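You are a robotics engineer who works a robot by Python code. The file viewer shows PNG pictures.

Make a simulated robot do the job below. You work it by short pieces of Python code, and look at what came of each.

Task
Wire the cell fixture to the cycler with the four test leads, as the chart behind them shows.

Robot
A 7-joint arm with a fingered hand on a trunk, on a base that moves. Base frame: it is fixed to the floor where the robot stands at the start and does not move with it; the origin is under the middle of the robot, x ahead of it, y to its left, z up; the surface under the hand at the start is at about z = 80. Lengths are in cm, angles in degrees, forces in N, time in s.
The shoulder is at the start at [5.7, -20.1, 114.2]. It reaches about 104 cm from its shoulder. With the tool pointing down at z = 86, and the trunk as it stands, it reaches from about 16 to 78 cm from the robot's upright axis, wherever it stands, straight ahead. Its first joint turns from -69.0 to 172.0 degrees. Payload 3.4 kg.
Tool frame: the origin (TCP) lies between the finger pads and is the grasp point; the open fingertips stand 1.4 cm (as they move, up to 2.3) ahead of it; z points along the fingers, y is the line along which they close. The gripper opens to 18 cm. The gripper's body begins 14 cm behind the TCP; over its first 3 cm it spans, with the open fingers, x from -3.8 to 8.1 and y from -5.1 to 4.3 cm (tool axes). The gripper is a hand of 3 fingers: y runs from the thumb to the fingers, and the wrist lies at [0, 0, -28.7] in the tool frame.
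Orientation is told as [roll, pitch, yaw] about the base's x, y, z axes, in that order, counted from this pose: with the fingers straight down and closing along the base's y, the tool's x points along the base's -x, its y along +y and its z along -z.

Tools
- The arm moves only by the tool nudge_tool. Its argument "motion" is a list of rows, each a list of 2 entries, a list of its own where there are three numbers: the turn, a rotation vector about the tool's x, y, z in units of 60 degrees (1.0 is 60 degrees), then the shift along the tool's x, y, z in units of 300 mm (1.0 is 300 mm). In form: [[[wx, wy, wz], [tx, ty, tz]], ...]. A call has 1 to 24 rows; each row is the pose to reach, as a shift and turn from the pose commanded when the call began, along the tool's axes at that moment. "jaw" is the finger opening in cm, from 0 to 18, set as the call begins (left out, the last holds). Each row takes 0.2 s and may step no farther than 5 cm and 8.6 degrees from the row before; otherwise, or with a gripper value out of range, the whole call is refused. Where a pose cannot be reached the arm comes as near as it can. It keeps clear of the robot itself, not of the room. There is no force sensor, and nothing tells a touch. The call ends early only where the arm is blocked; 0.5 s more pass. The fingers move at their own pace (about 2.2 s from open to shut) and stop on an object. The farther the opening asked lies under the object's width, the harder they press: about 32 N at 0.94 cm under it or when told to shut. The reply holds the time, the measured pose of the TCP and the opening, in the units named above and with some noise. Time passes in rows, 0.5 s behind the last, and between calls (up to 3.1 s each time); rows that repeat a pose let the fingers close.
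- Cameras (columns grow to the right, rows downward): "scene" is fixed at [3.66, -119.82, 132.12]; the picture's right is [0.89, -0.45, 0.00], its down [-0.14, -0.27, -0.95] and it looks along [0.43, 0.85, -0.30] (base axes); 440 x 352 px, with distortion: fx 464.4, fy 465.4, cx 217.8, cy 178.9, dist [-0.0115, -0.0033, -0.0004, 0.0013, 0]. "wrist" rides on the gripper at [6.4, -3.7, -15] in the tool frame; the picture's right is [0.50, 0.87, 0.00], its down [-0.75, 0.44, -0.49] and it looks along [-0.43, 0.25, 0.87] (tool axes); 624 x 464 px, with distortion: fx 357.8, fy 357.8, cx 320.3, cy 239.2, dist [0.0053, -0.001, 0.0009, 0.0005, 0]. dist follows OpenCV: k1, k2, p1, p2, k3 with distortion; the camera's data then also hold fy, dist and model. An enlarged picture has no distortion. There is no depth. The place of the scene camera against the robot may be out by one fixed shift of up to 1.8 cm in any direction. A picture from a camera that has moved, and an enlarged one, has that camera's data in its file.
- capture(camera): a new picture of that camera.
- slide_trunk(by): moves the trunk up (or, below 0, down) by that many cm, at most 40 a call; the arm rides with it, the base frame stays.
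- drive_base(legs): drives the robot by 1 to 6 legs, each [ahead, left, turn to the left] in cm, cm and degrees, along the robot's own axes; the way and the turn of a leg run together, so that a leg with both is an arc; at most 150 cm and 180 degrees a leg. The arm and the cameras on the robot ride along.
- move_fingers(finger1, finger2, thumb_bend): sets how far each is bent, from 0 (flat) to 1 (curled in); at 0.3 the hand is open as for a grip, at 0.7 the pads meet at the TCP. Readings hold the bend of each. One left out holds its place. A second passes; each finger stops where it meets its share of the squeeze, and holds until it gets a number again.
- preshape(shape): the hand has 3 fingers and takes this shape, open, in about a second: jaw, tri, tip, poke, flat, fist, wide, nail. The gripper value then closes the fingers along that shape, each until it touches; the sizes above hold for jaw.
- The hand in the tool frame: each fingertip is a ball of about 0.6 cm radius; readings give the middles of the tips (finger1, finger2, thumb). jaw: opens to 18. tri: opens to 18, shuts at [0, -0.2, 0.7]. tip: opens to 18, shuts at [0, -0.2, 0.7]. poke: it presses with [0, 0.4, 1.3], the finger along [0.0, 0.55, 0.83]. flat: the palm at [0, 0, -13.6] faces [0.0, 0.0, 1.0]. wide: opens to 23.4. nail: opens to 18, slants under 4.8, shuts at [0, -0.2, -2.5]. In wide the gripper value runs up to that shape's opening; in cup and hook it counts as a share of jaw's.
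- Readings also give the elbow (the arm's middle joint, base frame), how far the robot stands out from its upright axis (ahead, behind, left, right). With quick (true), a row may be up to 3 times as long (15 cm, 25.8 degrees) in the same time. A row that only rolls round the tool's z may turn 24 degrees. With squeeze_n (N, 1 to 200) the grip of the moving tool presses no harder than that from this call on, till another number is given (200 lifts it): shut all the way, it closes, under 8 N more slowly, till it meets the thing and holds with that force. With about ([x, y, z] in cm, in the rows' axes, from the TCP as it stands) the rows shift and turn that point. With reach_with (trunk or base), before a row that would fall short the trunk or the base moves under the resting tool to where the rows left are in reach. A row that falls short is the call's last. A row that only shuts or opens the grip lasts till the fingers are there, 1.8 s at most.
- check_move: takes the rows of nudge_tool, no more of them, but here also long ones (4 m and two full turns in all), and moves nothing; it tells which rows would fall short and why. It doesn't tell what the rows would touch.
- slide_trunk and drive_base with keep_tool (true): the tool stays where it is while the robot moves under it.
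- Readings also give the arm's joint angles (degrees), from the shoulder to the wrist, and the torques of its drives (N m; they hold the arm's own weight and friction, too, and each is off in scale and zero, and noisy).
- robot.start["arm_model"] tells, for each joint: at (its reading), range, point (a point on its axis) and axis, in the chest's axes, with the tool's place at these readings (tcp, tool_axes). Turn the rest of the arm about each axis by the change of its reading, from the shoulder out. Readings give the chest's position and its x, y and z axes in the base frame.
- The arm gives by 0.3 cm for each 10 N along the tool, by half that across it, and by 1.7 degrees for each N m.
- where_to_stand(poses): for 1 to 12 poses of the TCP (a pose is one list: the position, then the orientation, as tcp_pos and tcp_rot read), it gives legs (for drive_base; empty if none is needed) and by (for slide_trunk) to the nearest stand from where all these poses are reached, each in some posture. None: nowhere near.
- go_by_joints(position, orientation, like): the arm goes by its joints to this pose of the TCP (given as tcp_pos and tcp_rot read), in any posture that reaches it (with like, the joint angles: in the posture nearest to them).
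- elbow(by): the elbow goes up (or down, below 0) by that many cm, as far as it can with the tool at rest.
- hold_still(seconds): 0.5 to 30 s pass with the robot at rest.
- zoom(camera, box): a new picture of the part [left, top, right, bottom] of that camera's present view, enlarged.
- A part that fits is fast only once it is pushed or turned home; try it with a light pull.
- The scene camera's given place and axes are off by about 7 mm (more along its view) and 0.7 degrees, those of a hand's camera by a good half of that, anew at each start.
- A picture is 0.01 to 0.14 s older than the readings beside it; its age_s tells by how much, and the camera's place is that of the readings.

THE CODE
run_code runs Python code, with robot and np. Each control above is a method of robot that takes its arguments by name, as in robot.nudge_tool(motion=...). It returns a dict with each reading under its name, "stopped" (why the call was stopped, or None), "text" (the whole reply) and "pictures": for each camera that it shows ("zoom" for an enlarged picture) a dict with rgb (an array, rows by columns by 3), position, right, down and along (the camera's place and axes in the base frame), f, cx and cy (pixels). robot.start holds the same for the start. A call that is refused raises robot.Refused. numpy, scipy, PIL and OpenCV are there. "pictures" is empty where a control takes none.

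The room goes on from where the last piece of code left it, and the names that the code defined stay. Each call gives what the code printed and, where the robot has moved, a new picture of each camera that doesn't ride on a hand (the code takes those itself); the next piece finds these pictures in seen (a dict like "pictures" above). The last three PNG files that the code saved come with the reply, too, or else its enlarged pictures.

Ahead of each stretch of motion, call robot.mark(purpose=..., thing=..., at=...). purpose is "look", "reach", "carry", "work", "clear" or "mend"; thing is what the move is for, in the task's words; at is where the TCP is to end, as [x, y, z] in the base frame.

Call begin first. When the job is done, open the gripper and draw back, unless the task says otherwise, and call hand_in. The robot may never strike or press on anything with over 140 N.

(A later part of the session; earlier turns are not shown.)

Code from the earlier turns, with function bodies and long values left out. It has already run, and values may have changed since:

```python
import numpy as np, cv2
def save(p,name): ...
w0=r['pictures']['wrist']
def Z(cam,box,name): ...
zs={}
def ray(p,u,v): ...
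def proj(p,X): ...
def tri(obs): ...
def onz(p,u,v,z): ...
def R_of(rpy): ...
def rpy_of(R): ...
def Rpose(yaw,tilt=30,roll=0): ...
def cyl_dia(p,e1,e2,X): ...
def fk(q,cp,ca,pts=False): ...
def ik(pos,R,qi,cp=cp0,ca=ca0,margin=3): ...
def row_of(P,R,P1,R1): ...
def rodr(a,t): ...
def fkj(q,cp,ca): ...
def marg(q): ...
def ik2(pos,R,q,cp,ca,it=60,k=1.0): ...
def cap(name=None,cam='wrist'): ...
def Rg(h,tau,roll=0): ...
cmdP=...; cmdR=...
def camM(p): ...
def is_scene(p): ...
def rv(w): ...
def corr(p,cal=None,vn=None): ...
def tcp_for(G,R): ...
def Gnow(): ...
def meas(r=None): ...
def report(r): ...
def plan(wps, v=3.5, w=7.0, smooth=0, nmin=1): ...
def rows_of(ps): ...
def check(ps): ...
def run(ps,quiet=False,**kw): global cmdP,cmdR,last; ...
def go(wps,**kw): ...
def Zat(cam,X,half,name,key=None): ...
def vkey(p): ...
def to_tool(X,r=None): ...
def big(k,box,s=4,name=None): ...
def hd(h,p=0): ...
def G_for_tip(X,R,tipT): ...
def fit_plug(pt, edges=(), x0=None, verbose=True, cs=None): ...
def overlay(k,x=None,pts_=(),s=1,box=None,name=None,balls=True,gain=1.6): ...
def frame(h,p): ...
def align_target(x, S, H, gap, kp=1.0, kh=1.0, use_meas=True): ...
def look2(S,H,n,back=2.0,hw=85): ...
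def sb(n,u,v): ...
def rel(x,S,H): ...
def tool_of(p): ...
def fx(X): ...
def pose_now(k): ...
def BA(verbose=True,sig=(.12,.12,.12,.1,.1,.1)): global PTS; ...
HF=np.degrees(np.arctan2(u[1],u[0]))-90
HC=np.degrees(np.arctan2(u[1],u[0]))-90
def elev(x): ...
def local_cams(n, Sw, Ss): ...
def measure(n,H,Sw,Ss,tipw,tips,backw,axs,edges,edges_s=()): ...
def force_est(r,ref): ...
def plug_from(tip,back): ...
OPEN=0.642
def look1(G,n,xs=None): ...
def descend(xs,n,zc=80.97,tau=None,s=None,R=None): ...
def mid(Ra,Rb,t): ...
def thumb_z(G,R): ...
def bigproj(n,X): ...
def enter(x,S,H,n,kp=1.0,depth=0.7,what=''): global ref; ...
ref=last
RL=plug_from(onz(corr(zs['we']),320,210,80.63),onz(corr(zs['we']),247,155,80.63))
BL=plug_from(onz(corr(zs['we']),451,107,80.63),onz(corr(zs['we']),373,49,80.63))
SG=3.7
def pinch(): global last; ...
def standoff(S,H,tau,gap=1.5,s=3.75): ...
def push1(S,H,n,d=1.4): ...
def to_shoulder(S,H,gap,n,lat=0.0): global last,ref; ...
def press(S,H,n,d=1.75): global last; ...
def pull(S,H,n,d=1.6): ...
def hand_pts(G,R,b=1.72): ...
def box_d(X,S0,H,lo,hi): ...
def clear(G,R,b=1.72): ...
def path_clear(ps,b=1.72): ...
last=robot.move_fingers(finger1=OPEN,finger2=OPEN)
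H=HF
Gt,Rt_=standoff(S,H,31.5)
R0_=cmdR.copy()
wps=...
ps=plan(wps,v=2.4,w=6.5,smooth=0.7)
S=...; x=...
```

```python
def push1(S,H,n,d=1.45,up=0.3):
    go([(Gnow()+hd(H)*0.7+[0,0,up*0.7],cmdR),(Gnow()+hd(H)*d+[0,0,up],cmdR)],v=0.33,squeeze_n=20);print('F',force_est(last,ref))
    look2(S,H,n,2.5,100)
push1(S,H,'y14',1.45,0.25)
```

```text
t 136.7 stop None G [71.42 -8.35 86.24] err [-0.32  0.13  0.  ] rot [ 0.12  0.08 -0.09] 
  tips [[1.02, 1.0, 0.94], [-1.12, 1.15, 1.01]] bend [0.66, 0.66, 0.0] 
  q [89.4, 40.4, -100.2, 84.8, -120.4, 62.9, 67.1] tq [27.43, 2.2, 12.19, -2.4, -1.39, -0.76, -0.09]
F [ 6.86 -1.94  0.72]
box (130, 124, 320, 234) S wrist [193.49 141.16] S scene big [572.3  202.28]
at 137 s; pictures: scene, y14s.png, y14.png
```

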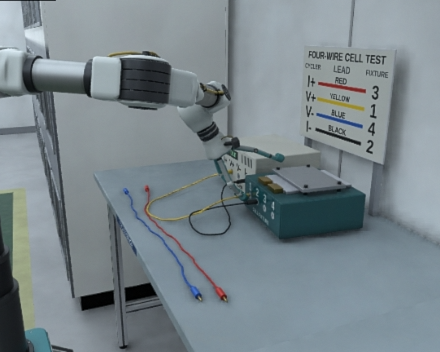

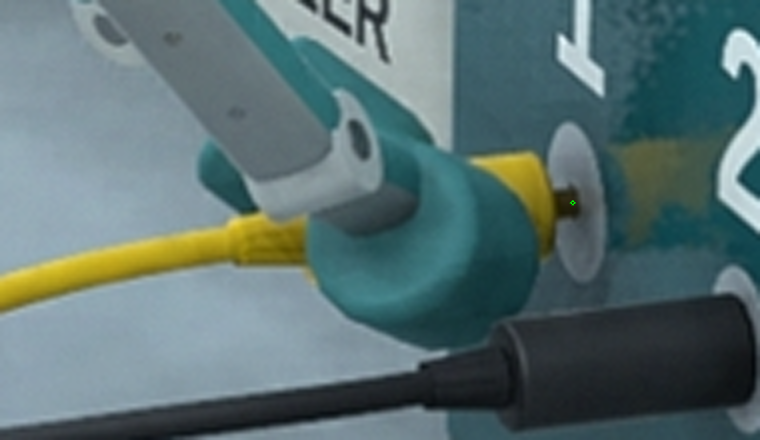

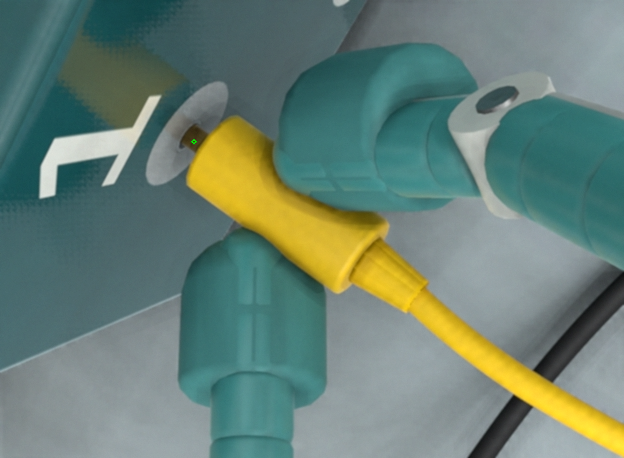

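```python
print(S,PTS['f1']);Sm=(S+PTS['f1'])/2
to_shoulder(Sm,H,0.45,'y15')
```

```text
[73.13 -8.5  85.67] [73.21 -8.5  85.63]
t 139.3 stop None G [68.73 -7.65 85.57] err [0.02 0.05 0.12] rot [ 0.18 -0.13 -0.06] 
  tips [[1.75, 0.99, 0.74], [-1.77, 1.05, 0.68]] bend [0.64, 0.64, 0.0] 
  q [90.7, 42.7, -102.3, 91.4, -122.1, 62.8, 70.2] tq [23.77, 1.39, 10.7, 0.54, 0.34, 0.03, 0.01]
box (127, 125, 317, 235) S wrist [179.74 121.95] S scene big [610.34 199.37]
G read [68.73 -7.65 85.57] G pic [68.72 -7.72 85.51] G cmd [68.71 -7.7  85.45]
at 139 s; pictures: scene, y15s.png, y15.png
```

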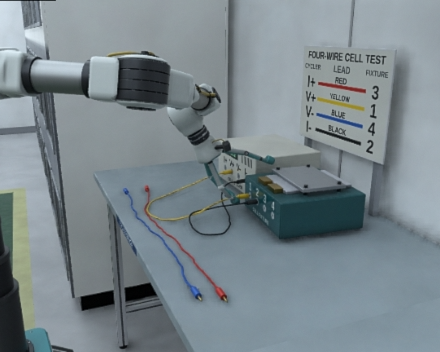

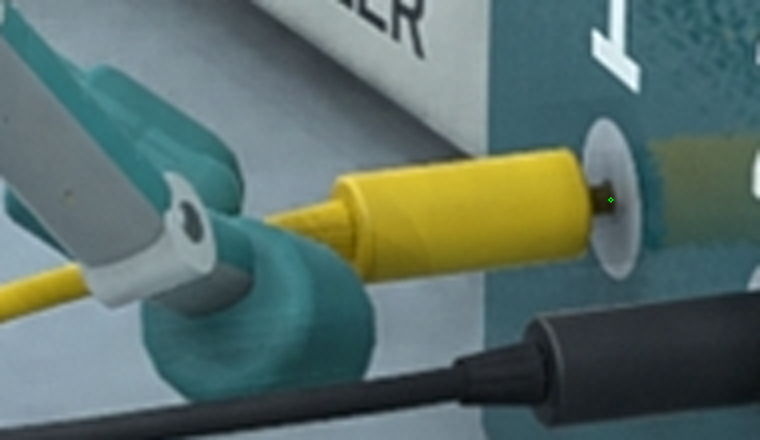

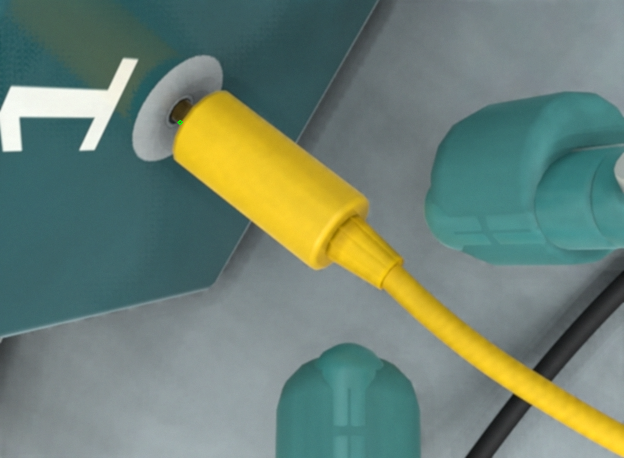

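```python
press(Sm,H,'y16')
```

```text
t 140.7 stop None G [68.54 -7.59 85.49] err [-0.16  0.11  0.04] rot [ 0.21  0.06 -0.16] 
  tips [[0.69, 0.27, 0.78], [-0.71, 0.29, 0.79]] bend [0.69, 0.69, 0.0] 
  q [90.6, 42.7, -102.3, 91.5, -121.9, 62.9, 70.2] tq [25.63, 0.99, 12.3, -0.75, -0.48, -0.42, 0.0]
t 142.3 stop None G [69.7  -7.94 85.44] err [-0.73  0.06 -0.06] rot [ 0.11  0.59 -0.26] 
  tips [[0.74, 0.36, 0.64], [-0.83, 0.33, 0.63]] bend [0.69, 0.69, 0.0] 
  q [90.3, 41.7, -101.8, 88.1, -120.3, 62.3, 67.4] tq [31.87, 2.01, 15.01, -4.88, -2.74, -1.6, -0.02]
F [13.59 -1.95  3.63]
box (127, 125, 317, 235) S wrist [174.09 117.38] S scene big [610.34 199.37]
at 142 s; pictures: scene, y16s.png, y16.png
```

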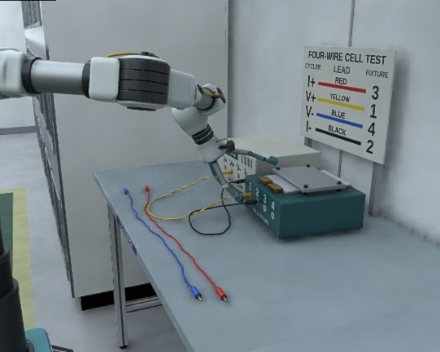

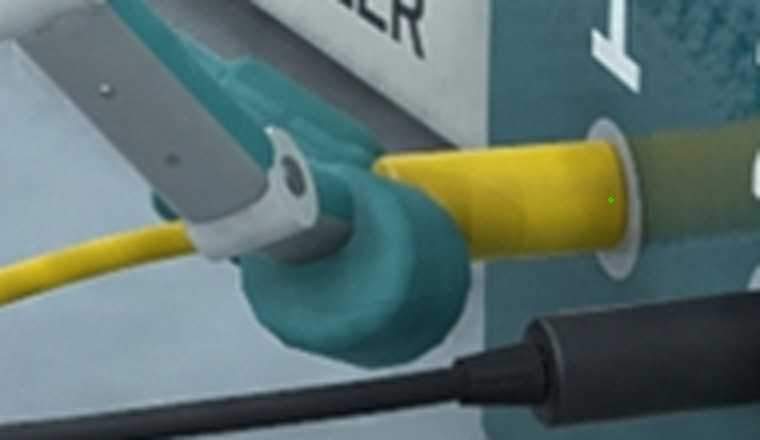

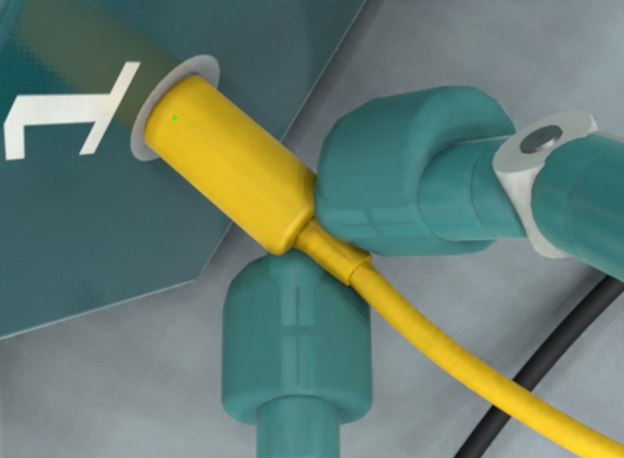

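```python
pull(Sm,H,'y17',1.5)
zs['ov3']=Z('scene',[115,160,265,280],'ov3.png')
```

```text
t 143.7 stop None G [69.15 -7.69 85.61] err [0.19 0.05 0.11] rot [ 0.18 -0.13 -0.16] 
  tips [[0.78, 0.36, 0.93], [-0.64, 0.48, 0.77]] bend [0.69, 0.69, 0.0] 
  q [90.4, 42.4, -101.8, 90.5, -122.0, 62.9, 69.4] tq [22.19, -0.15, 9.82, 1.39, 1.04, 0.11, -0.01]
F [-1.95  1.16 -1.52]
box (127, 125, 317, 235) S wrist [176.87 119.53] S scene big [610.34 199.37]
at 144 s; pictures: scene, y17s.png, y17.png, ov3.png
```

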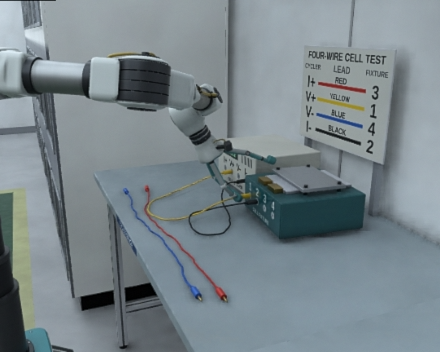

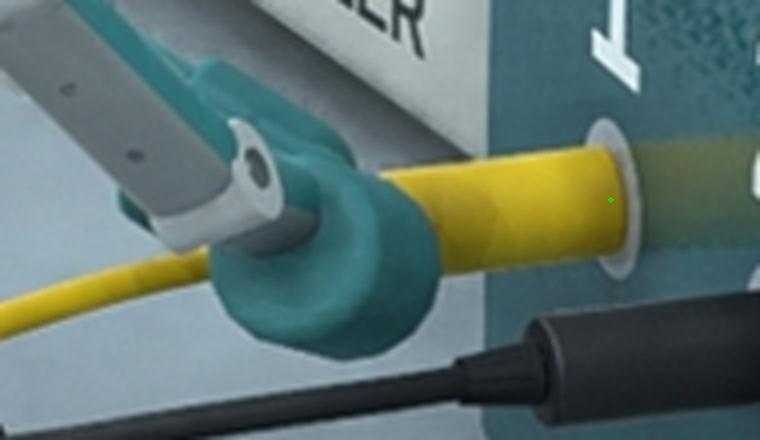

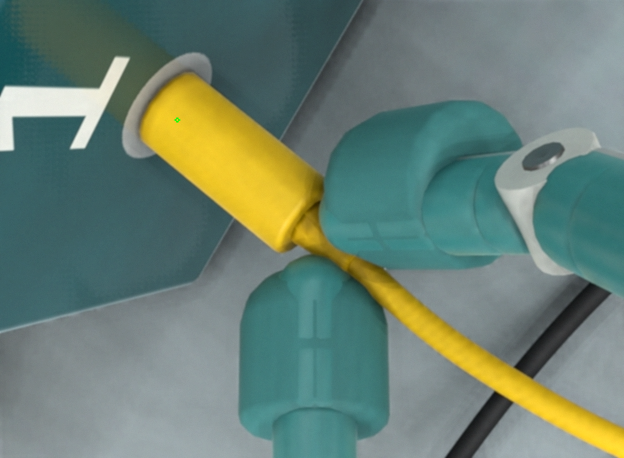

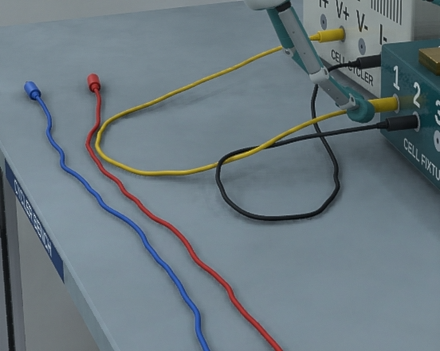

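```python
Zat('scene',np.array([50,25,81.]),37,'t2');zs['t2']['box']=(100,120,340,230)
overlay('t2',RL,[BL[:3],BL[:3]-hd(BL[3])*5.8],3,(100,120,340,230),balls=False,gain=1.3)
for uv in [(285,4),(450,136),(598,256)]: print('edge',onz(corr(w0),*uv,80))
```

```text
edge [ 33.27 -42.97  80.  ]
edge [ 35.53 -14.07  80.  ]
edge [38.65 22.62 80.  ]
at 144 s; pictures: t2.png, t2_o.png
```

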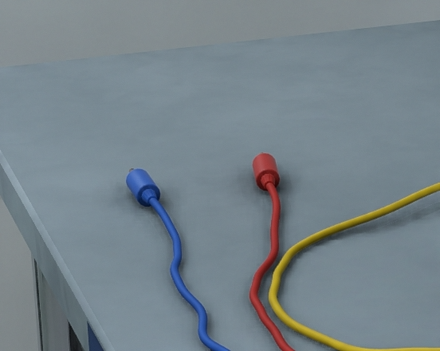

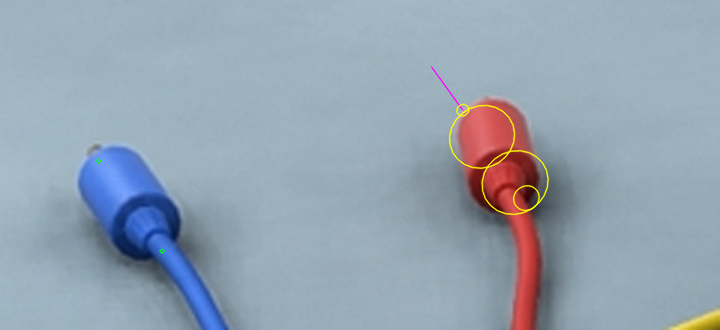

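```python
def s3(u,v): return ((u+4+.5)/3-.5+100,(v+10+.5)/3-.5+120)
xs=plug_from(onz(corr(zs['t2']),*s3(489,97),80.63),onz(corr(zs['t2']),*s3(510,194),80.63));print(xs)
Rs=Rg(xs[3],38);Gr=xs[:3]-hd(xs[3])*SG;Gr[2]=80.95
wps=[(Gnow()+[-0.8,0,3.2],cmdR),([62,3,91],Rg(15,35)),([53,20,87.5],Rg(xs[3]-6,38)),(Gr+[0,0,2.2],Rs)]
ps=plan(wps,v=4.0,w=8,smooth=0.6);print(len(ps),path_clear(ps),check(ps))
assert min(path_clear(ps).values())>0.9
robot.mark(purpose='clear',thing='yellow lead, right plug',at=(cmdP+[-0.8,0,3.2]).tolist())
last=robot.move_fingers(finger1=OPEN,finger2=OPEN)
robot.mark(purpose='reach',thing='red lead, left plug',at=tcp_for(Gr,Rs).tolist())
run(ps,squeeze_n=12)
look1(Gr,'r1',xs)
```

```text
[53.74 29.18 80.63 74.74  0.  ]
14 {'f1': 4.3, 'f2': 4.3, 'thumb': 2.5, 'cam': 14.6, 'palm': 14.9} every row is in reach
t 148.0 stop None G [52.87 25.71 83.2 ] err [0.1  0.09 0.05] rot [ 0.18  0.26 -0.04] 
  tips [[1.79, 0.99, 0.7], [-1.74, 1.02, 0.91]] bend [0.64, 0.64, 0.0] 
  q [83.6, 28.0, -105.5, 92.8, -90.7, 33.6, -12.6] tq [24.62, 1.69, 10.96, 1.27, 0.77, -0.42, 0.05]
G read [52.87 25.71 83.2 ] G pic [52.61 25.79 83.1 ] G cmd [52.77 25.61 83.15]
at 148 s; pictures: scene, r1.png, r1s.png, r1_o.png
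```

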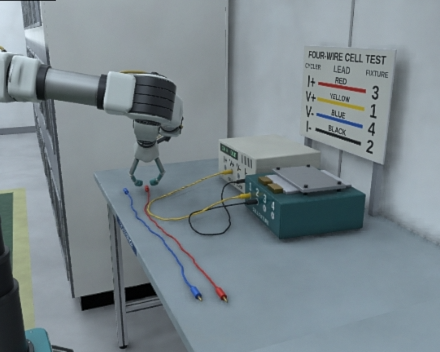

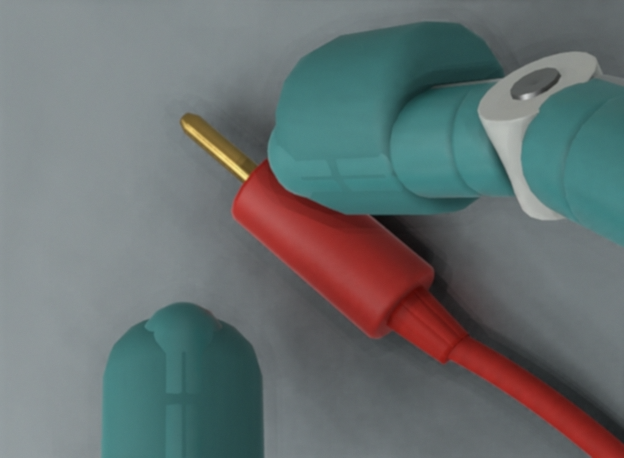

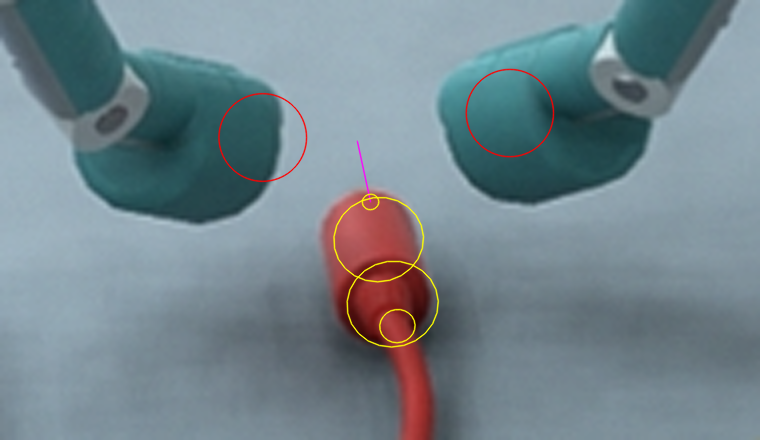

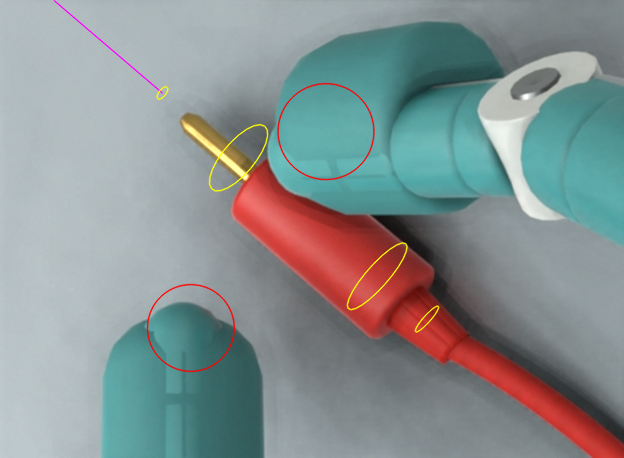

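```python
xs=plug_from(onz(corr(zs['r1']),183,118,80.65),onz(corr(zs['r1']),457,348,80.65));print(xs)
Gr=descend(xs,'r1',81.02)
look1(Gr,'r2',xs)
```

```text
[53.5  28.64 80.63 75.3   0.  ]
plug mid [52.56 25.06 80.63] to [52.72 24.88 81.02]
t 149.1 stop None G [52.86 25.03 81.11] err [0.14 0.14 0.09] rot [ 0.27  0.24 -0.1 ] 
  tips [[1.79, 0.99, 0.7], [-1.74, 1.02, 0.91]] bend [0.64, 0.64, 0.0] 
  q [81.0, 28.6, -105.6, 91.2, -90.1, 32.3, -16.4] tq [23.98, 0.69, 10.63, 1.43, 0.74, -0.36, 0.02]
G read [52.86 25.03 81.11] G pic [52.91 25.   80.95] G cmd [52.72 24.88 81.02]
at 149 s; pictures: scene, r2.png, r2s.png, r2_o.png
```

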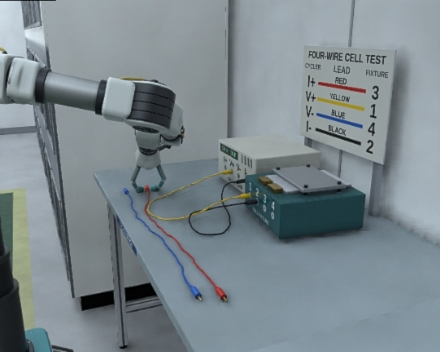

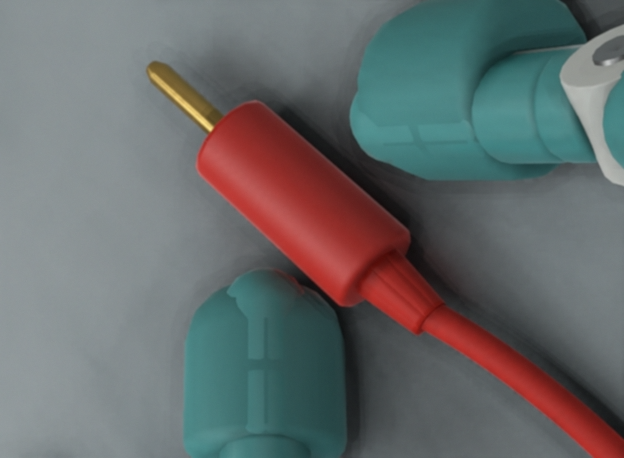

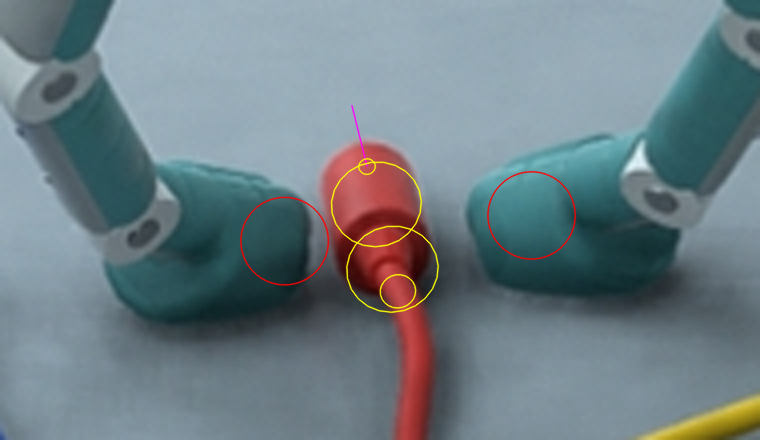

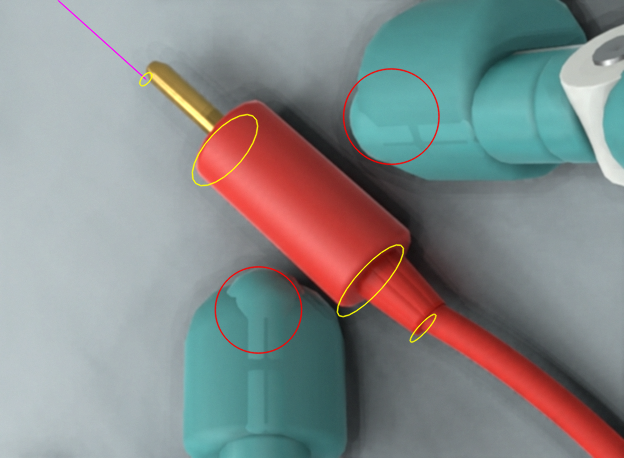

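```python
S=PTS['I+'];H=HC;Gt,Rt_=standoff(S,H,36.5);R0_=cmdR.copy()
wps=[(Gnow()+[0,0,1.2],cmdR),([53.5,26,87],mid(R0_,Rt_,0.12)),([60,26,91],mid(R0_,Rt_,0.55)),([69,23,89.5],mid(R0_,Rt_,0.95)),(Gt-hd(H)*1.5+[0,0,0.6],Rt_),(Gt,Rt_)]
ps=plan(wps,v=2.2,w=6.5,smooth=0.7);print(len(ps),path_clear(ps,1.1),check(ps))
assert min(path_clear(ps,1.1).values())>0.8
pinch()
robot.mark(purpose='carry',thing='red lead, left plug, to cycler I+',at=tcp_for(Gt,Rt_).tolist())
run(ps)
look2(S,H,'r3',3.0,100)
```

```text
18 {'f1': 4.3, 'f2': 4.3, 'thumb': 1.0, 'cam': 11.9, 'palm': 12.2} every row is in reach
t 150.4 stop None G [52.87 25.03 81.12] err [0.15 0.14 0.1 ] rot [ 0.27  0.24 -0.1 ] 
  tips [[1.07, 0.54, 0.88], [-1.11, 0.52, 0.93]] bend [0.68, 0.67, 0.0] 
  q [81.1, 28.6, -105.6, 91.2, -90.1, 32.3, -16.3] tq [24.2, 0.97, 10.68, 1.62, 0.75, -0.28, -0.02]
t 154.5 stop None G [75.36 21.24 86.  ] err [-0.08 -0.    0.03] rot [-0.29  0.12  0.19] 
  tips [[0.92, 0.58, 0.83], [-1.06, 0.85, 0.86]] bend [0.68, 0.66, 0.0] 
  q [87.1, 3.4, -98.3, 60.3, -125.6, 65.9, 72.8] tq [28.27, 0.44, 9.12, 0.19, 0.12, -0.04, 0.06]
box (129, 122, 319, 232) S wrist [195.15 125.05] S scene big [564.39 203.53]
at 155 s; pictures: scene, r3s.png, r3.png
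```

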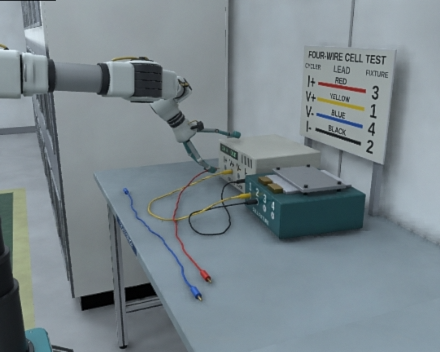

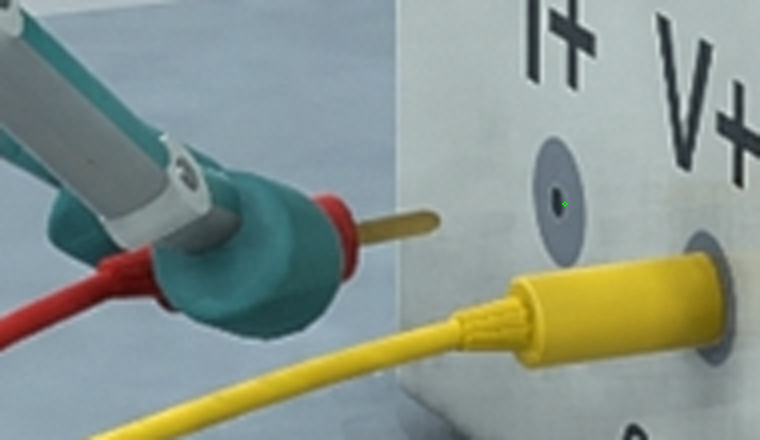

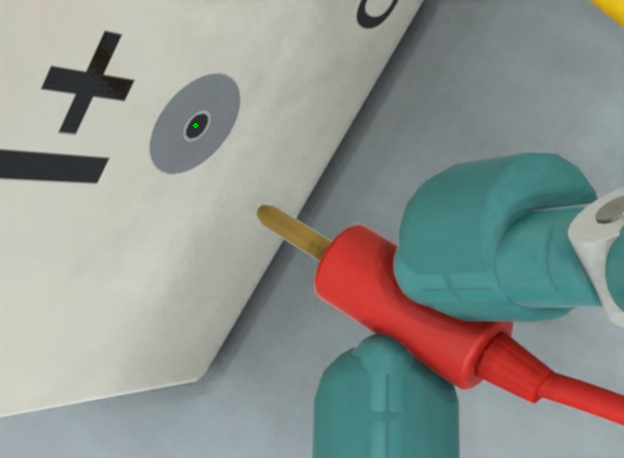

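```python
S,x=measure('r3',H,(196.5,125.5),(557,203),(259,210),(441,219),(542,387),[(358,234),(103,282)],[(317,293),(462,387),(362,225),(510,324)],[(332,194),(345,280)])
```

```text
tip [78.85 21.4  85.62] heading 3.1 pitch 1.1 rms 0.022
gap 1.74 left 0.46 up -0.18  dyaw 8.0 pitch 1.1
  ball along 3.37 left -0.91 up 0.47
  ball along 3.30 left 1.08 up 0.27
at 155 s; pictures: none, as the robot has not moved
```

```python
g,R_=align_target(x,S,H,0.7,1.0,1.0,False)
go([(g,R_)],v=0.7,w=3)
look2(S,H,'r4',3.0,100)
```

```text
t 155.7 stop None G [76.43 21.34 86.21] err [-0.03  0.16 -0.02] rot [-0.14  0.02  0.1 ] 
  tips [[0.96, 0.52, 0.97], [-1.06, 0.85, 0.86]] bend [0.68, 0.66, 0.0] 
  q [86.8, -1.3, -97.2, 52.0, -124.8, 69.5, 75.5] tq [28.2, -0.11, 8.83, 0.14, 0.25, 0.09, -0.06]
box (127, 122, 317, 232) S wrist [177.87 143.72] S scene big [565.28 203.21]
at 156 s; pictures: scene, r4s.png, r4.png
```

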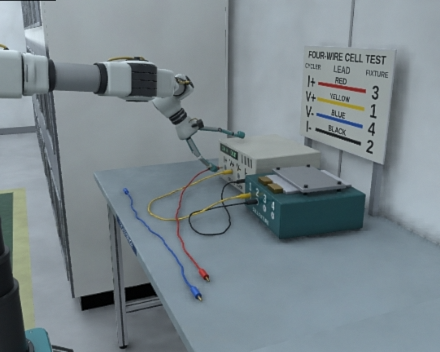

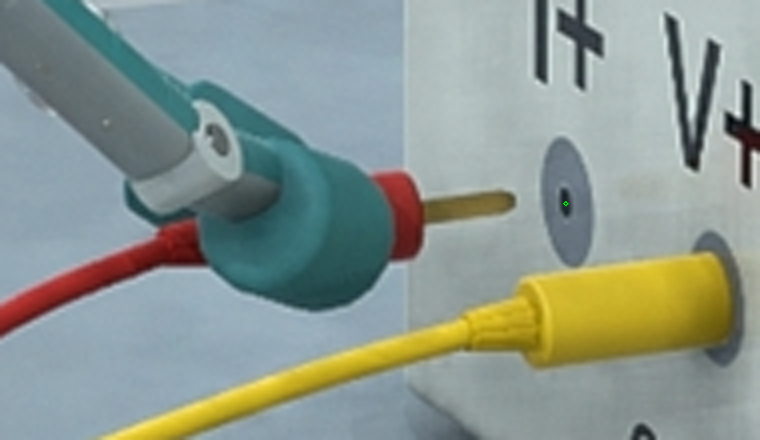

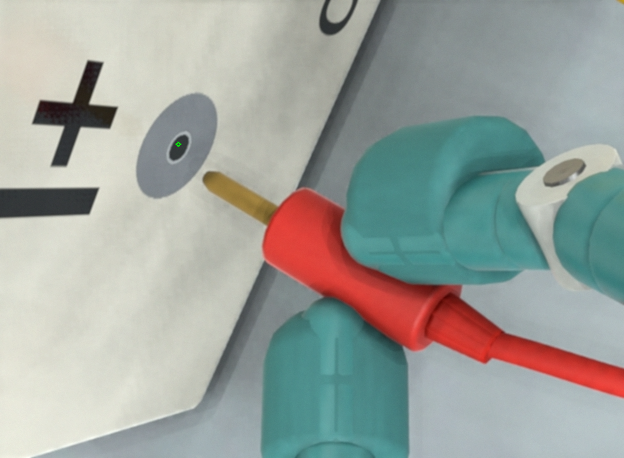

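```python
S,x=measure('r4',H,(178.5,147),(565,203),(205,176),(516,200),(493,346),[(423,212),(163,248)],[(266,260),(412,349),(308,188),(456,288)],[(402,171),(410,259)])
assert abs(x[3]-H)<3 and abs(x[4])<3
enter(x,S,H,'r5',0.0,what='red lead, left plug, into cycler I+')
```

```text
tip [79.84 21.04 85.88] heading -4.1 pitch 0.8 rms 0.036
gap 0.74 left 0.14 up 0.09  dyaw 0.7 pitch 0.8
  ball along 3.19 left -0.95 up 0.31
  ball along 3.22 left 1.09 up 0.20
t 157.1 stop None G [77.84 21.13 86.09] err [-0.04  0.17 -0.05] rot [-0.19  0.24 -0.06] 
  tips [[0.27, 0.56, 0.73], [-0.51, 0.87, 0.78]] bend [0.7, 0.69, 0.0] 
  q [86.2, -3.1, -96.4, 46.6, -124.4, 68.3, 72.9] tq [28.91, -0.69, 8.25, 0.21, 0.21, -0.08, 0.0]
F [0.38 0.42 0.28]
box (129, 124, 319, 234) S wrist [192.22 155.78] S scene big [535.78 206.98]
at 158 s; pictures: scene, r5s.png, r5.png
```

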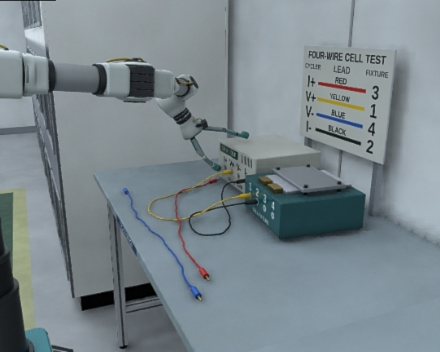

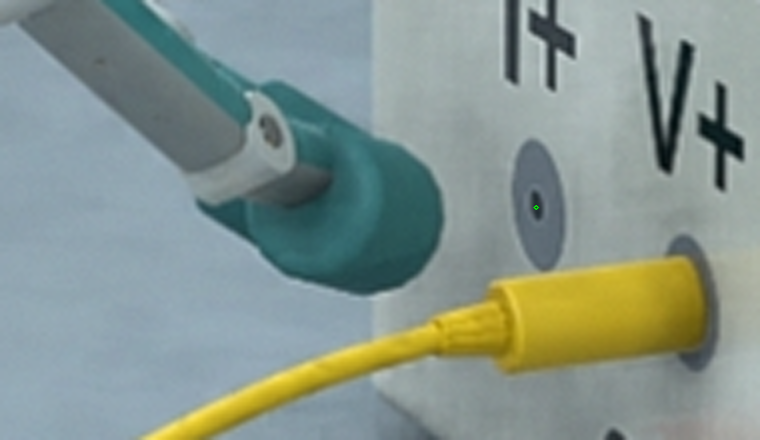

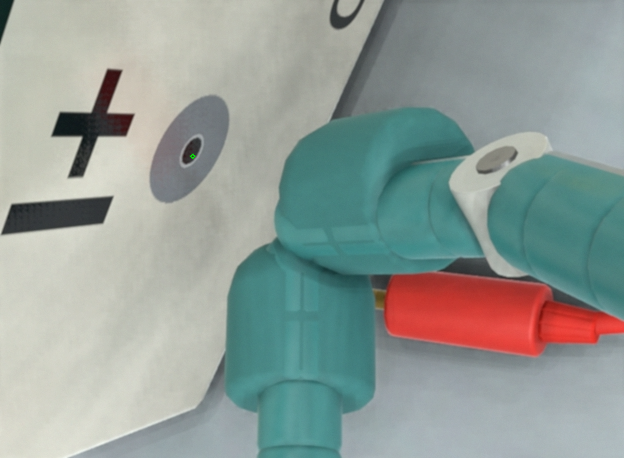

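```python
zs['w7']=cap('w7.png')
Zat('scene',np.array([74,20,81.5]),37,'r6s');zs['r6s']['box']=(125,120,315,230)
overlay('r6s',None,[],4,(125,120,315,230),balls=False,gain=1.3)
```

```text
at 158 s; pictures: w7.png, r6s.png, r6s_o.png
```

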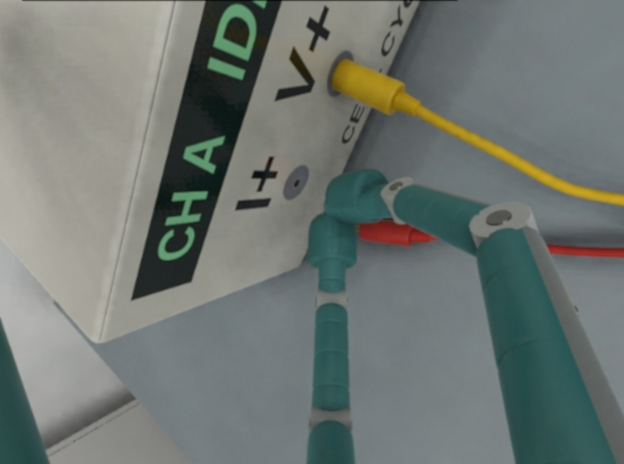

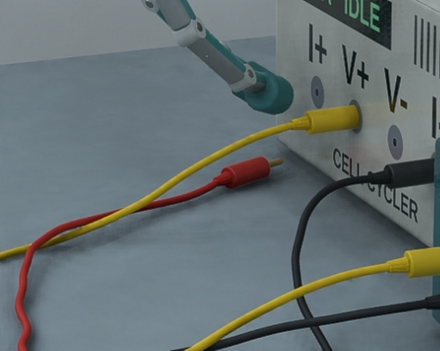

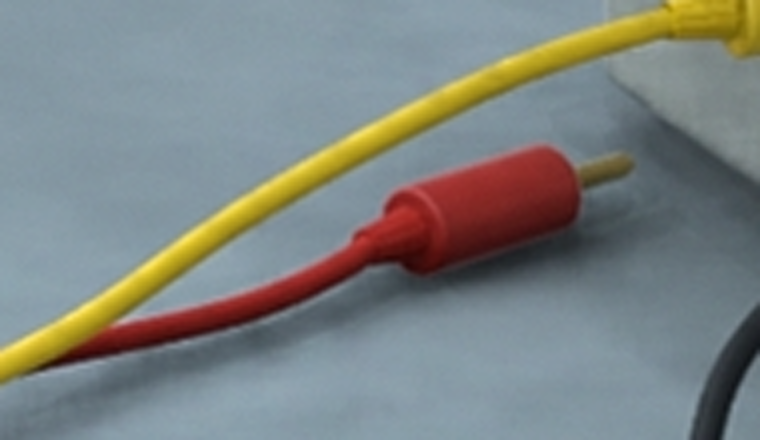

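```python
xs=fit_plug([('r5',597,327,5.8),('r5',380,300,None),('r6s',*sb('r6s',634,161),0),('r6s',*sb('r6s',362,248),5.8)],[('r5',394,337,.65),('r5',533,356,.65),('r5',400,274,.65),('r5',540,283,.65),('r6s',*sb('r6s',430,274),.65),('r6s',*sb('r6s',565,226),.65),('r6s',*sb('r6s',405,187),.65),('r6s',*sb('r6s',535,146),.65)],x0=np.r_[77,22,80.7,20,0])
rel(xs,S,H)
Gr=xs[:3]-hd(xs[3])*3.7;Gr[2]=80.95;print(Gr)
for tau in (38,45,50,55,58,62):
    R_=Rg(xs[3],tau);print(tau,clear(Gr,R_),thumb_z(Gr,R_),hand_pts(Gr,R_)['f1'][4])
print('cyc TL',onz(corr(zs['w7']),99,341,94.55),'yellow',[onz(corr(zs['w7']),*uv,z) for uv,z in [((415,107),85.6),((500,153),84.3),((560,187),82),((620,200),80.8)]],onz(corr(zs['w7']),600,252,80.5))
```

```text
tip [79.73 23.63 80.89] heading 19.4 pitch 0.5 rms 0.031
gap 1.07 left 2.71 up -4.89  dyaw 24.3 pitch 0.5
[76.24 22.4  80.95]
38 {'f1': np.float64(3.2), 'f2': np.float64(4.6), 'thumb': np.float64(-2.9), 'cam': np.float64(5.9), 'palm': np.float64(9.1)} [85.78 25.67 91.62] [74.55 17.1  82.33]
45 {'f1': np.float64(3.2), 'f2': np.float64(4.6), 'thumb': np.float64(-2.6), 'cam': np.float64(7.4), 'palm': np.float64(10.6)} [84.48 25.22 92.77] [74.42 17.05 81.91]
50 {'f1': np.float64(3.2), 'f2': np.float64(4.6), 'thumb': np.float64(-1.9), 'cam': np.float64(8.4), 'palm': np.float64(11.7)} [83.48 24.87 93.49] [74.35 17.02 81.61]
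55 {'f1': np.float64(3.2), 'f2': np.float64(4.6), 'thumb': np.float64(-1.3), 'cam': np.float64(9.5), 'palm': np.float64(12.7)} [82.42 24.49 94.11] [74.31 17.01 81.29]
58 {'f1': np.float64(3.2), 'f2': np.float64(4.6), 'thumb': np.float64(-1.0), 'cam': np.float64(10.2), 'palm': np.float64(13.2)} [81.76 24.26 94.43] [74.3  17.01 81.1 ]
62 {'f1': np.float64(3.1), 'f2': np.float64(4.6), 'thumb': np.float64(-0.6), 'cam': np.float64(11.0), 'palm': np.float64(13.9)} [80.86 23.94 94.8 ] [74.3  17.   80.85]
cyc TL [81.18 26.98 94.55] yellow [array([76.4 , 15.65, 85.6 ]), array([72.68, 16.21, 84.3 ]), array([69.98, 16.64, 82.  ]), array([67.6 , 16.29, 80.8 ])] [67.06 18.71 80.5 ]
at 158 s; pictures: none, as the robot has not moved
```

```python
def curve3(pw,uvw,ps,uvs):
    uvs=np.array(uvs,float);t=np.linspace(0,len(uvs)-1,200);dense=np.c_[np.interp(t,range(len(uvs)),uvs[:,0]),np.interp(t,range(len(uvs)),uvs[:,1])]
    out=[]
    for a in uvw:
        c=[tri([(pw,*a),(ps,*b)]) for b in dense];out.append(min(c,key=lambda z:z[1][0])[0])
    return np.array(out)
YC=curve3(corr(zs['w7']),[(418,109),(460,132),(500,153),(530,171),(560,187),(620,200)],corr(zs['r6s']),[(292,125),(265,134),(235,149),(200,168),(170,185),(140,204),(100,223),(60,239)]);print(YC)
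def thumb_pts(G,R,r):
    P=tcp_for(G,R);u=np.array([0,-1.,0]);return [P+R@a for a in (u*r+[0,0,.7],u*(r+3.15)+[0,0,-2.45],u*(r*.6+5.9)+[0,0,-7.7])]
for hh in (19.4,12):
    R_=Rg(hh,38);f1=np.array(hand_pts(Gr,R_)['f1']);f1=np.vstack([f1[:-1]+(f1[1:]-f1[:-1])*t for t in (0,.25,.5,.75)])
    Yd=np.vstack([YC[:-1]+(YC[1:]-YC[:-1])*t for t in np.linspace(0,1,8)])
    D=np.linalg.norm(f1[:,None]-Yd[None],axis=2);i,j=np.unravel_index(D.argmin(),D.shape);print(hh,D.min(),f1[i],Yd[j])
    print([round(box_d(X,PTS['I-'],HC,(0,-6.6,80),(26,24,94.6))-.75,2) for X in thumb_pts(Gr,R_,2.5)])
```

```text
[[76.21 15.69 85.7 ]
 [74.35 15.98 85.23]
 [72.67 16.21 84.57]
 [71.37 16.46 83.96]
 [70.08 16.64 83.37]
 [67.93 16.34 82.65]]
19.4 0.7834806685466295 [72.95 15.63 84.1 ] [72.91 16.18 84.66]
[np.float64(1.45), np.float64(0.95), np.float64(2.64)]
12 0.29177705333034665 [72.1  16.11 84.1 ] [72.11 16.31 84.31]
[np.float64(1.33), np.float64(0.81), np.float64(2.59)]
at 158 s; pictures: none, as the robot has not moved
```

```python
def yd(G,R,b=1.72):
    f1=np.array(hand_pts(G,R,b)['f1']);f1=np.vstack([f1[:-1]+(f1[1:]-f1[:-1])*t for t in (0,.25,.5,.75)])
    return np.linalg.norm(f1[:,None]-Yd[None],axis=2).min()
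Gm=xs[:3]-hd(xs[3])*3.5;Gm[2]=80.92
for hh in (5,0,-4,-8,-12):
    for tau in (33,38):
        R_=Rg(hh,tau)
        print(hh,tau,round(min(yd(Gm+[0,0,z],R_) for z in np.arange(0,4,.3)),2),[round(float(box_d(X,PTS['I-'],HC,(0,-6.6,80),(26,24,94.6)))-.75,2) for X in thumb_pts(Gm,R_,2.3)])
```

```text
5 33 0.51 [1.08, 0.17, 1.47]
5 38 0.31 [1.23, 0.7, 2.46]
0 33 0.89 [1.05, 0.13, 1.45]
0 38 0.72 [1.2, 0.66, 2.45]
-4 33 1.22 [1.04, 0.11, 1.44]
-4 38 1.09 [1.2, 0.65, 2.44]
-8 33 1.57 [1.04, 0.12, 1.44]
-8 38 1.48 [1.2, 0.66, 2.45]
-12 33 1.94 [1.06, 0.14, 1.46]
-12 38 1.88 [1.21, 0.68, 2.45]
at 158 s; pictures: none, as the robot has not moved
```

```python
Rs=Rg(-6,39)
robot.mark(purpose='mend',thing='red lead, left plug',at=tcp_for(Gm,Rs).tolist())
go([([69.3,23.3,86.3],Rs)],v=2.5,w=4,squeeze_n=10)
last=robot.move_fingers(finger1=0.638,finger2=0.638,thumb_bend=0.625);print(last['fingertips'],last['bend'])
if last['fingertips'][2][1]<-3.2:
    last=robot.hold_still(seconds=0.8);print(last['fingertips'],last['bend'])
assert last['fingertips'][2][1]>-3.2
go([(Gm+[-1.0,0.2,2.6],Rs),(Gm+[0,0,2.0],Rs)],v=2.0,smooth=0.3)
look1(Gm,'r7',xs)
```

```text
t 159.0 stop None G [69.33 23.07 86.17] err [ 0.03 -0.23 -0.13] rot [0. 0. 0.] 
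  tips [[0.27, 0.56, 0.73], [-0.51, 0.87, 0.78]] bend [0.7, 0.69, 0.0] 
  q [88.8, 3.4, -101.9, 73.7, -130.2, 72.0, 87.7] tq [26.69, 0.15, 10.54, 0.5, 0.22, 0.21, -0.01]
[[1.82, 1.1, 0.69], [-1.89, 1.09, 0.65], [-0.03, -9.99, 0.64]] [0.63, 0.63, 0.28]
[[1.82, 1.1, 0.69], [-1.89, 1.09, 0.65], [0.05, -7.0, 1.32]] [0.63, 0.63, 0.33]
Traceback (most recent call last):
  File "code113", line 8, in <module>
    assert last['fingertips'][2][1]>-3.2
           ^^^^^^^^^^^^^^^^^^^^^^^^^^^^^
AssertionError
at 161 s; pictures: scene
```

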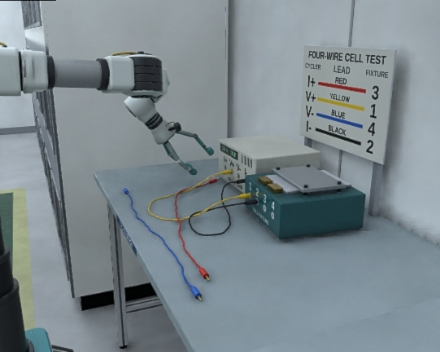

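```python
last=robot.hold_still(seconds=1.2);print(last['fingertips'],last['bend'],last['time_s'])
if last['fingertips'][2][1]>-3.2:
    go([(Gm+[-1.0,0.2,2.6],Rs),(Gm+[0,0,2.0],Rs)],v=2.0,smooth=0.3)
    print(last['fingertips']);look1(Gm,'r7',xs)
```

```text
[[1.82, 1.1, 0.69], [-1.89, 1.09, 0.65], [0.07, -3.39, 1.17]] [0.63, 0.63, 0.61] 162.4
at 162 s; pictures: scene
```

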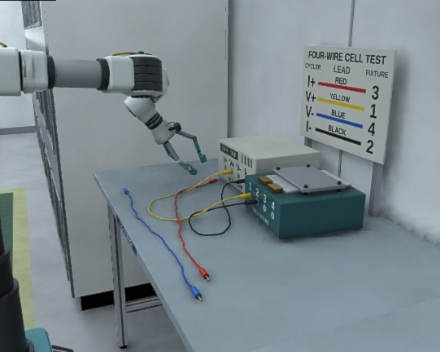

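```python
go([(Gm+[-1.5,0.2,2.8],Rs),(Gm+[-0.2,0,2.0],Rs)],v=1.6,smooth=0.3)
print(last['fingertips']);look1(Gm,'r7',xs)
```

```text
t 164.2 stop None G [76.19 22.51 83.05] err [-0.03  0.04  0.13] rot [ 0.01  0.1  -0.1 ] 
  tips [[1.82, 1.1, 0.69], [-1.89, 1.09, 0.65]] bend [0.63, 0.63, 0.62] 
  q [84.4, -0.4, -100.5, 55.6, -129.6, 63.0, 76.7] tq [27.4, -0.9, 9.0, -0.06, 0.12, -0.04, 0.04]
[[1.82, 1.1, 0.69], [-1.89, 1.09, 0.65], [0.02, -2.37, 0.69]]
G read [76.19 22.51 83.05] G pic [76.21 22.64 82.96] G cmd [76.22 22.47 82.92]
at 164 s; pictures: scene, r7.png, r7s.png, r7_o.png
```

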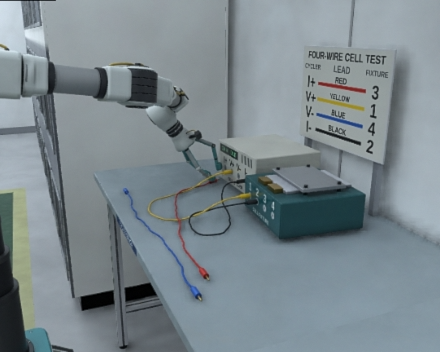

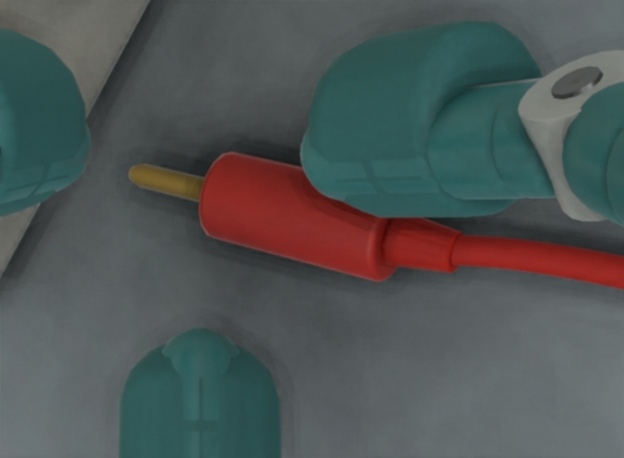

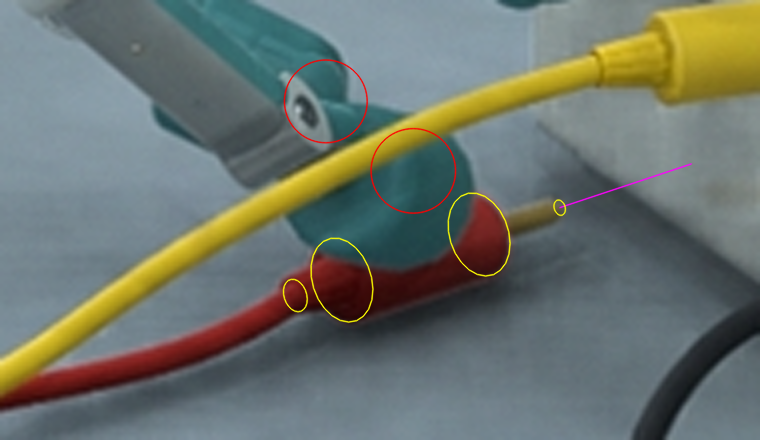

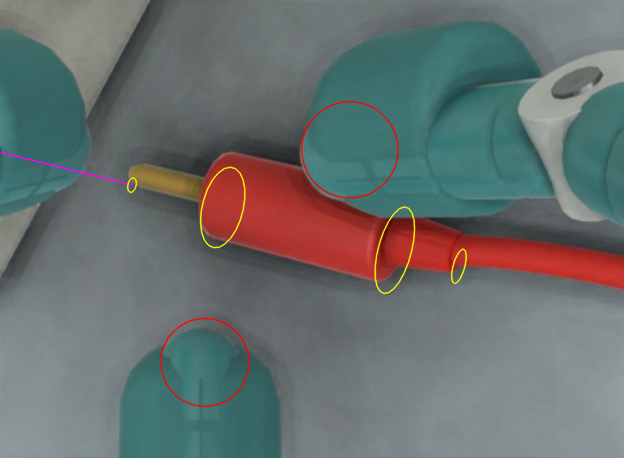

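```python
xs=plug_from(onz(corr(zs['r7']),130,173,80.68),onz(corr(zs['r7']),456,251,80.68));print(xs)
Gr=descend(xs,'r7',80.93,s=3.35,R=Rs)
look1(Gr,'r8',xs)
```

```text
[79.98 23.56 80.63 19.62  0.  ]
plug mid [76.83 22.43 80.63] to [76.84 22.26 80.93]
t 165.3 stop None G [76.74 22.36 80.96] err [-0.1   0.1   0.03] rot [ 0.01  0.1  -0.2 ] 
  tips [[1.82, 1.1, 0.69], [-1.89, 1.09, 0.65]] bend [0.63, 0.63, 0.62] 
  q [82.5, -1.3, -100.8, 52.4, -130.5, 60.8, 76.0] tq [28.12, -0.88, 7.84, 0.34, 0.16, -0.03, -0.01]
G read [76.74 22.36 80.96] G pic [76.62 22.51 81.02] G cmd [76.84 22.26 80.93]
at 165 s; pictures: scene, r8.png, r8s.png, r8_o.png
```

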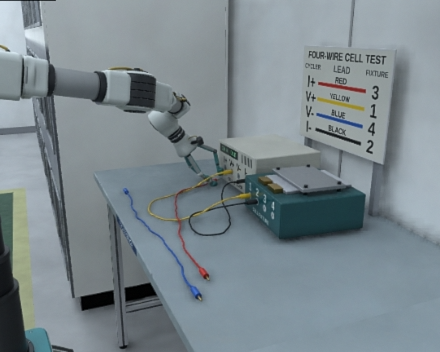

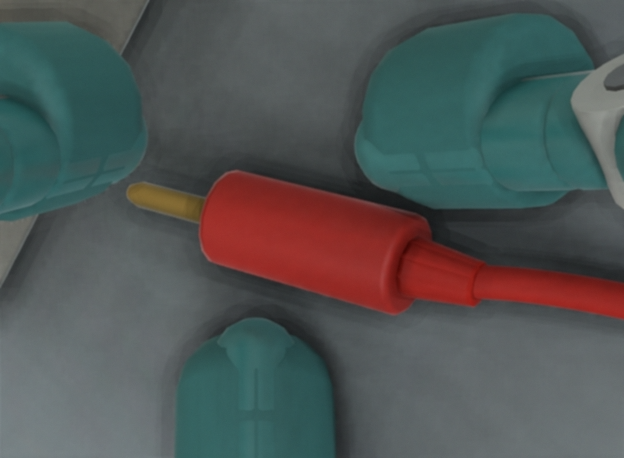

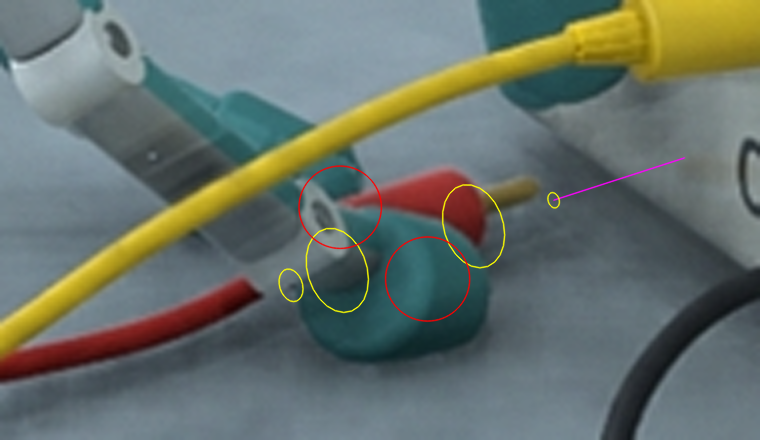

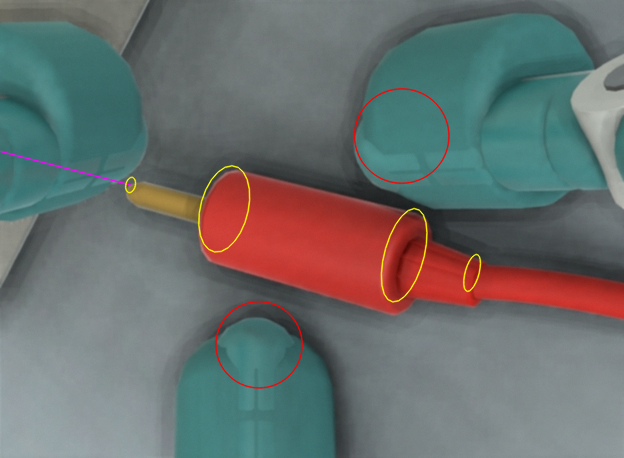

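```python
last=robot.move_fingers(finger1=0.70,finger2=0.70);report(last)
look1(Gr,'r9')
```

```text
t 166.6 stop None G [76.75 22.36 80.95] err [-0.1   0.1   0.03] rot [-0.01 -0.1   0.  ] 
  tips [[0.87, 0.5, 0.74], [-1.42, 0.48, 0.91]] bend [0.68, 0.66, 0.62] 
  q [82.5, -1.3, -100.9, 52.5, -130.5, 60.8, 76.0] tq [28.53, -0.59, 8.76, -0.18, 0.13, -0.06, -0.03]
G read [76.75 22.36 80.95] G pic [76.62 22.51 81.03] G cmd [76.84 22.26 80.93]
at 167 s; pictures: scene, r9.png, r9s.png, r9_o.png
```

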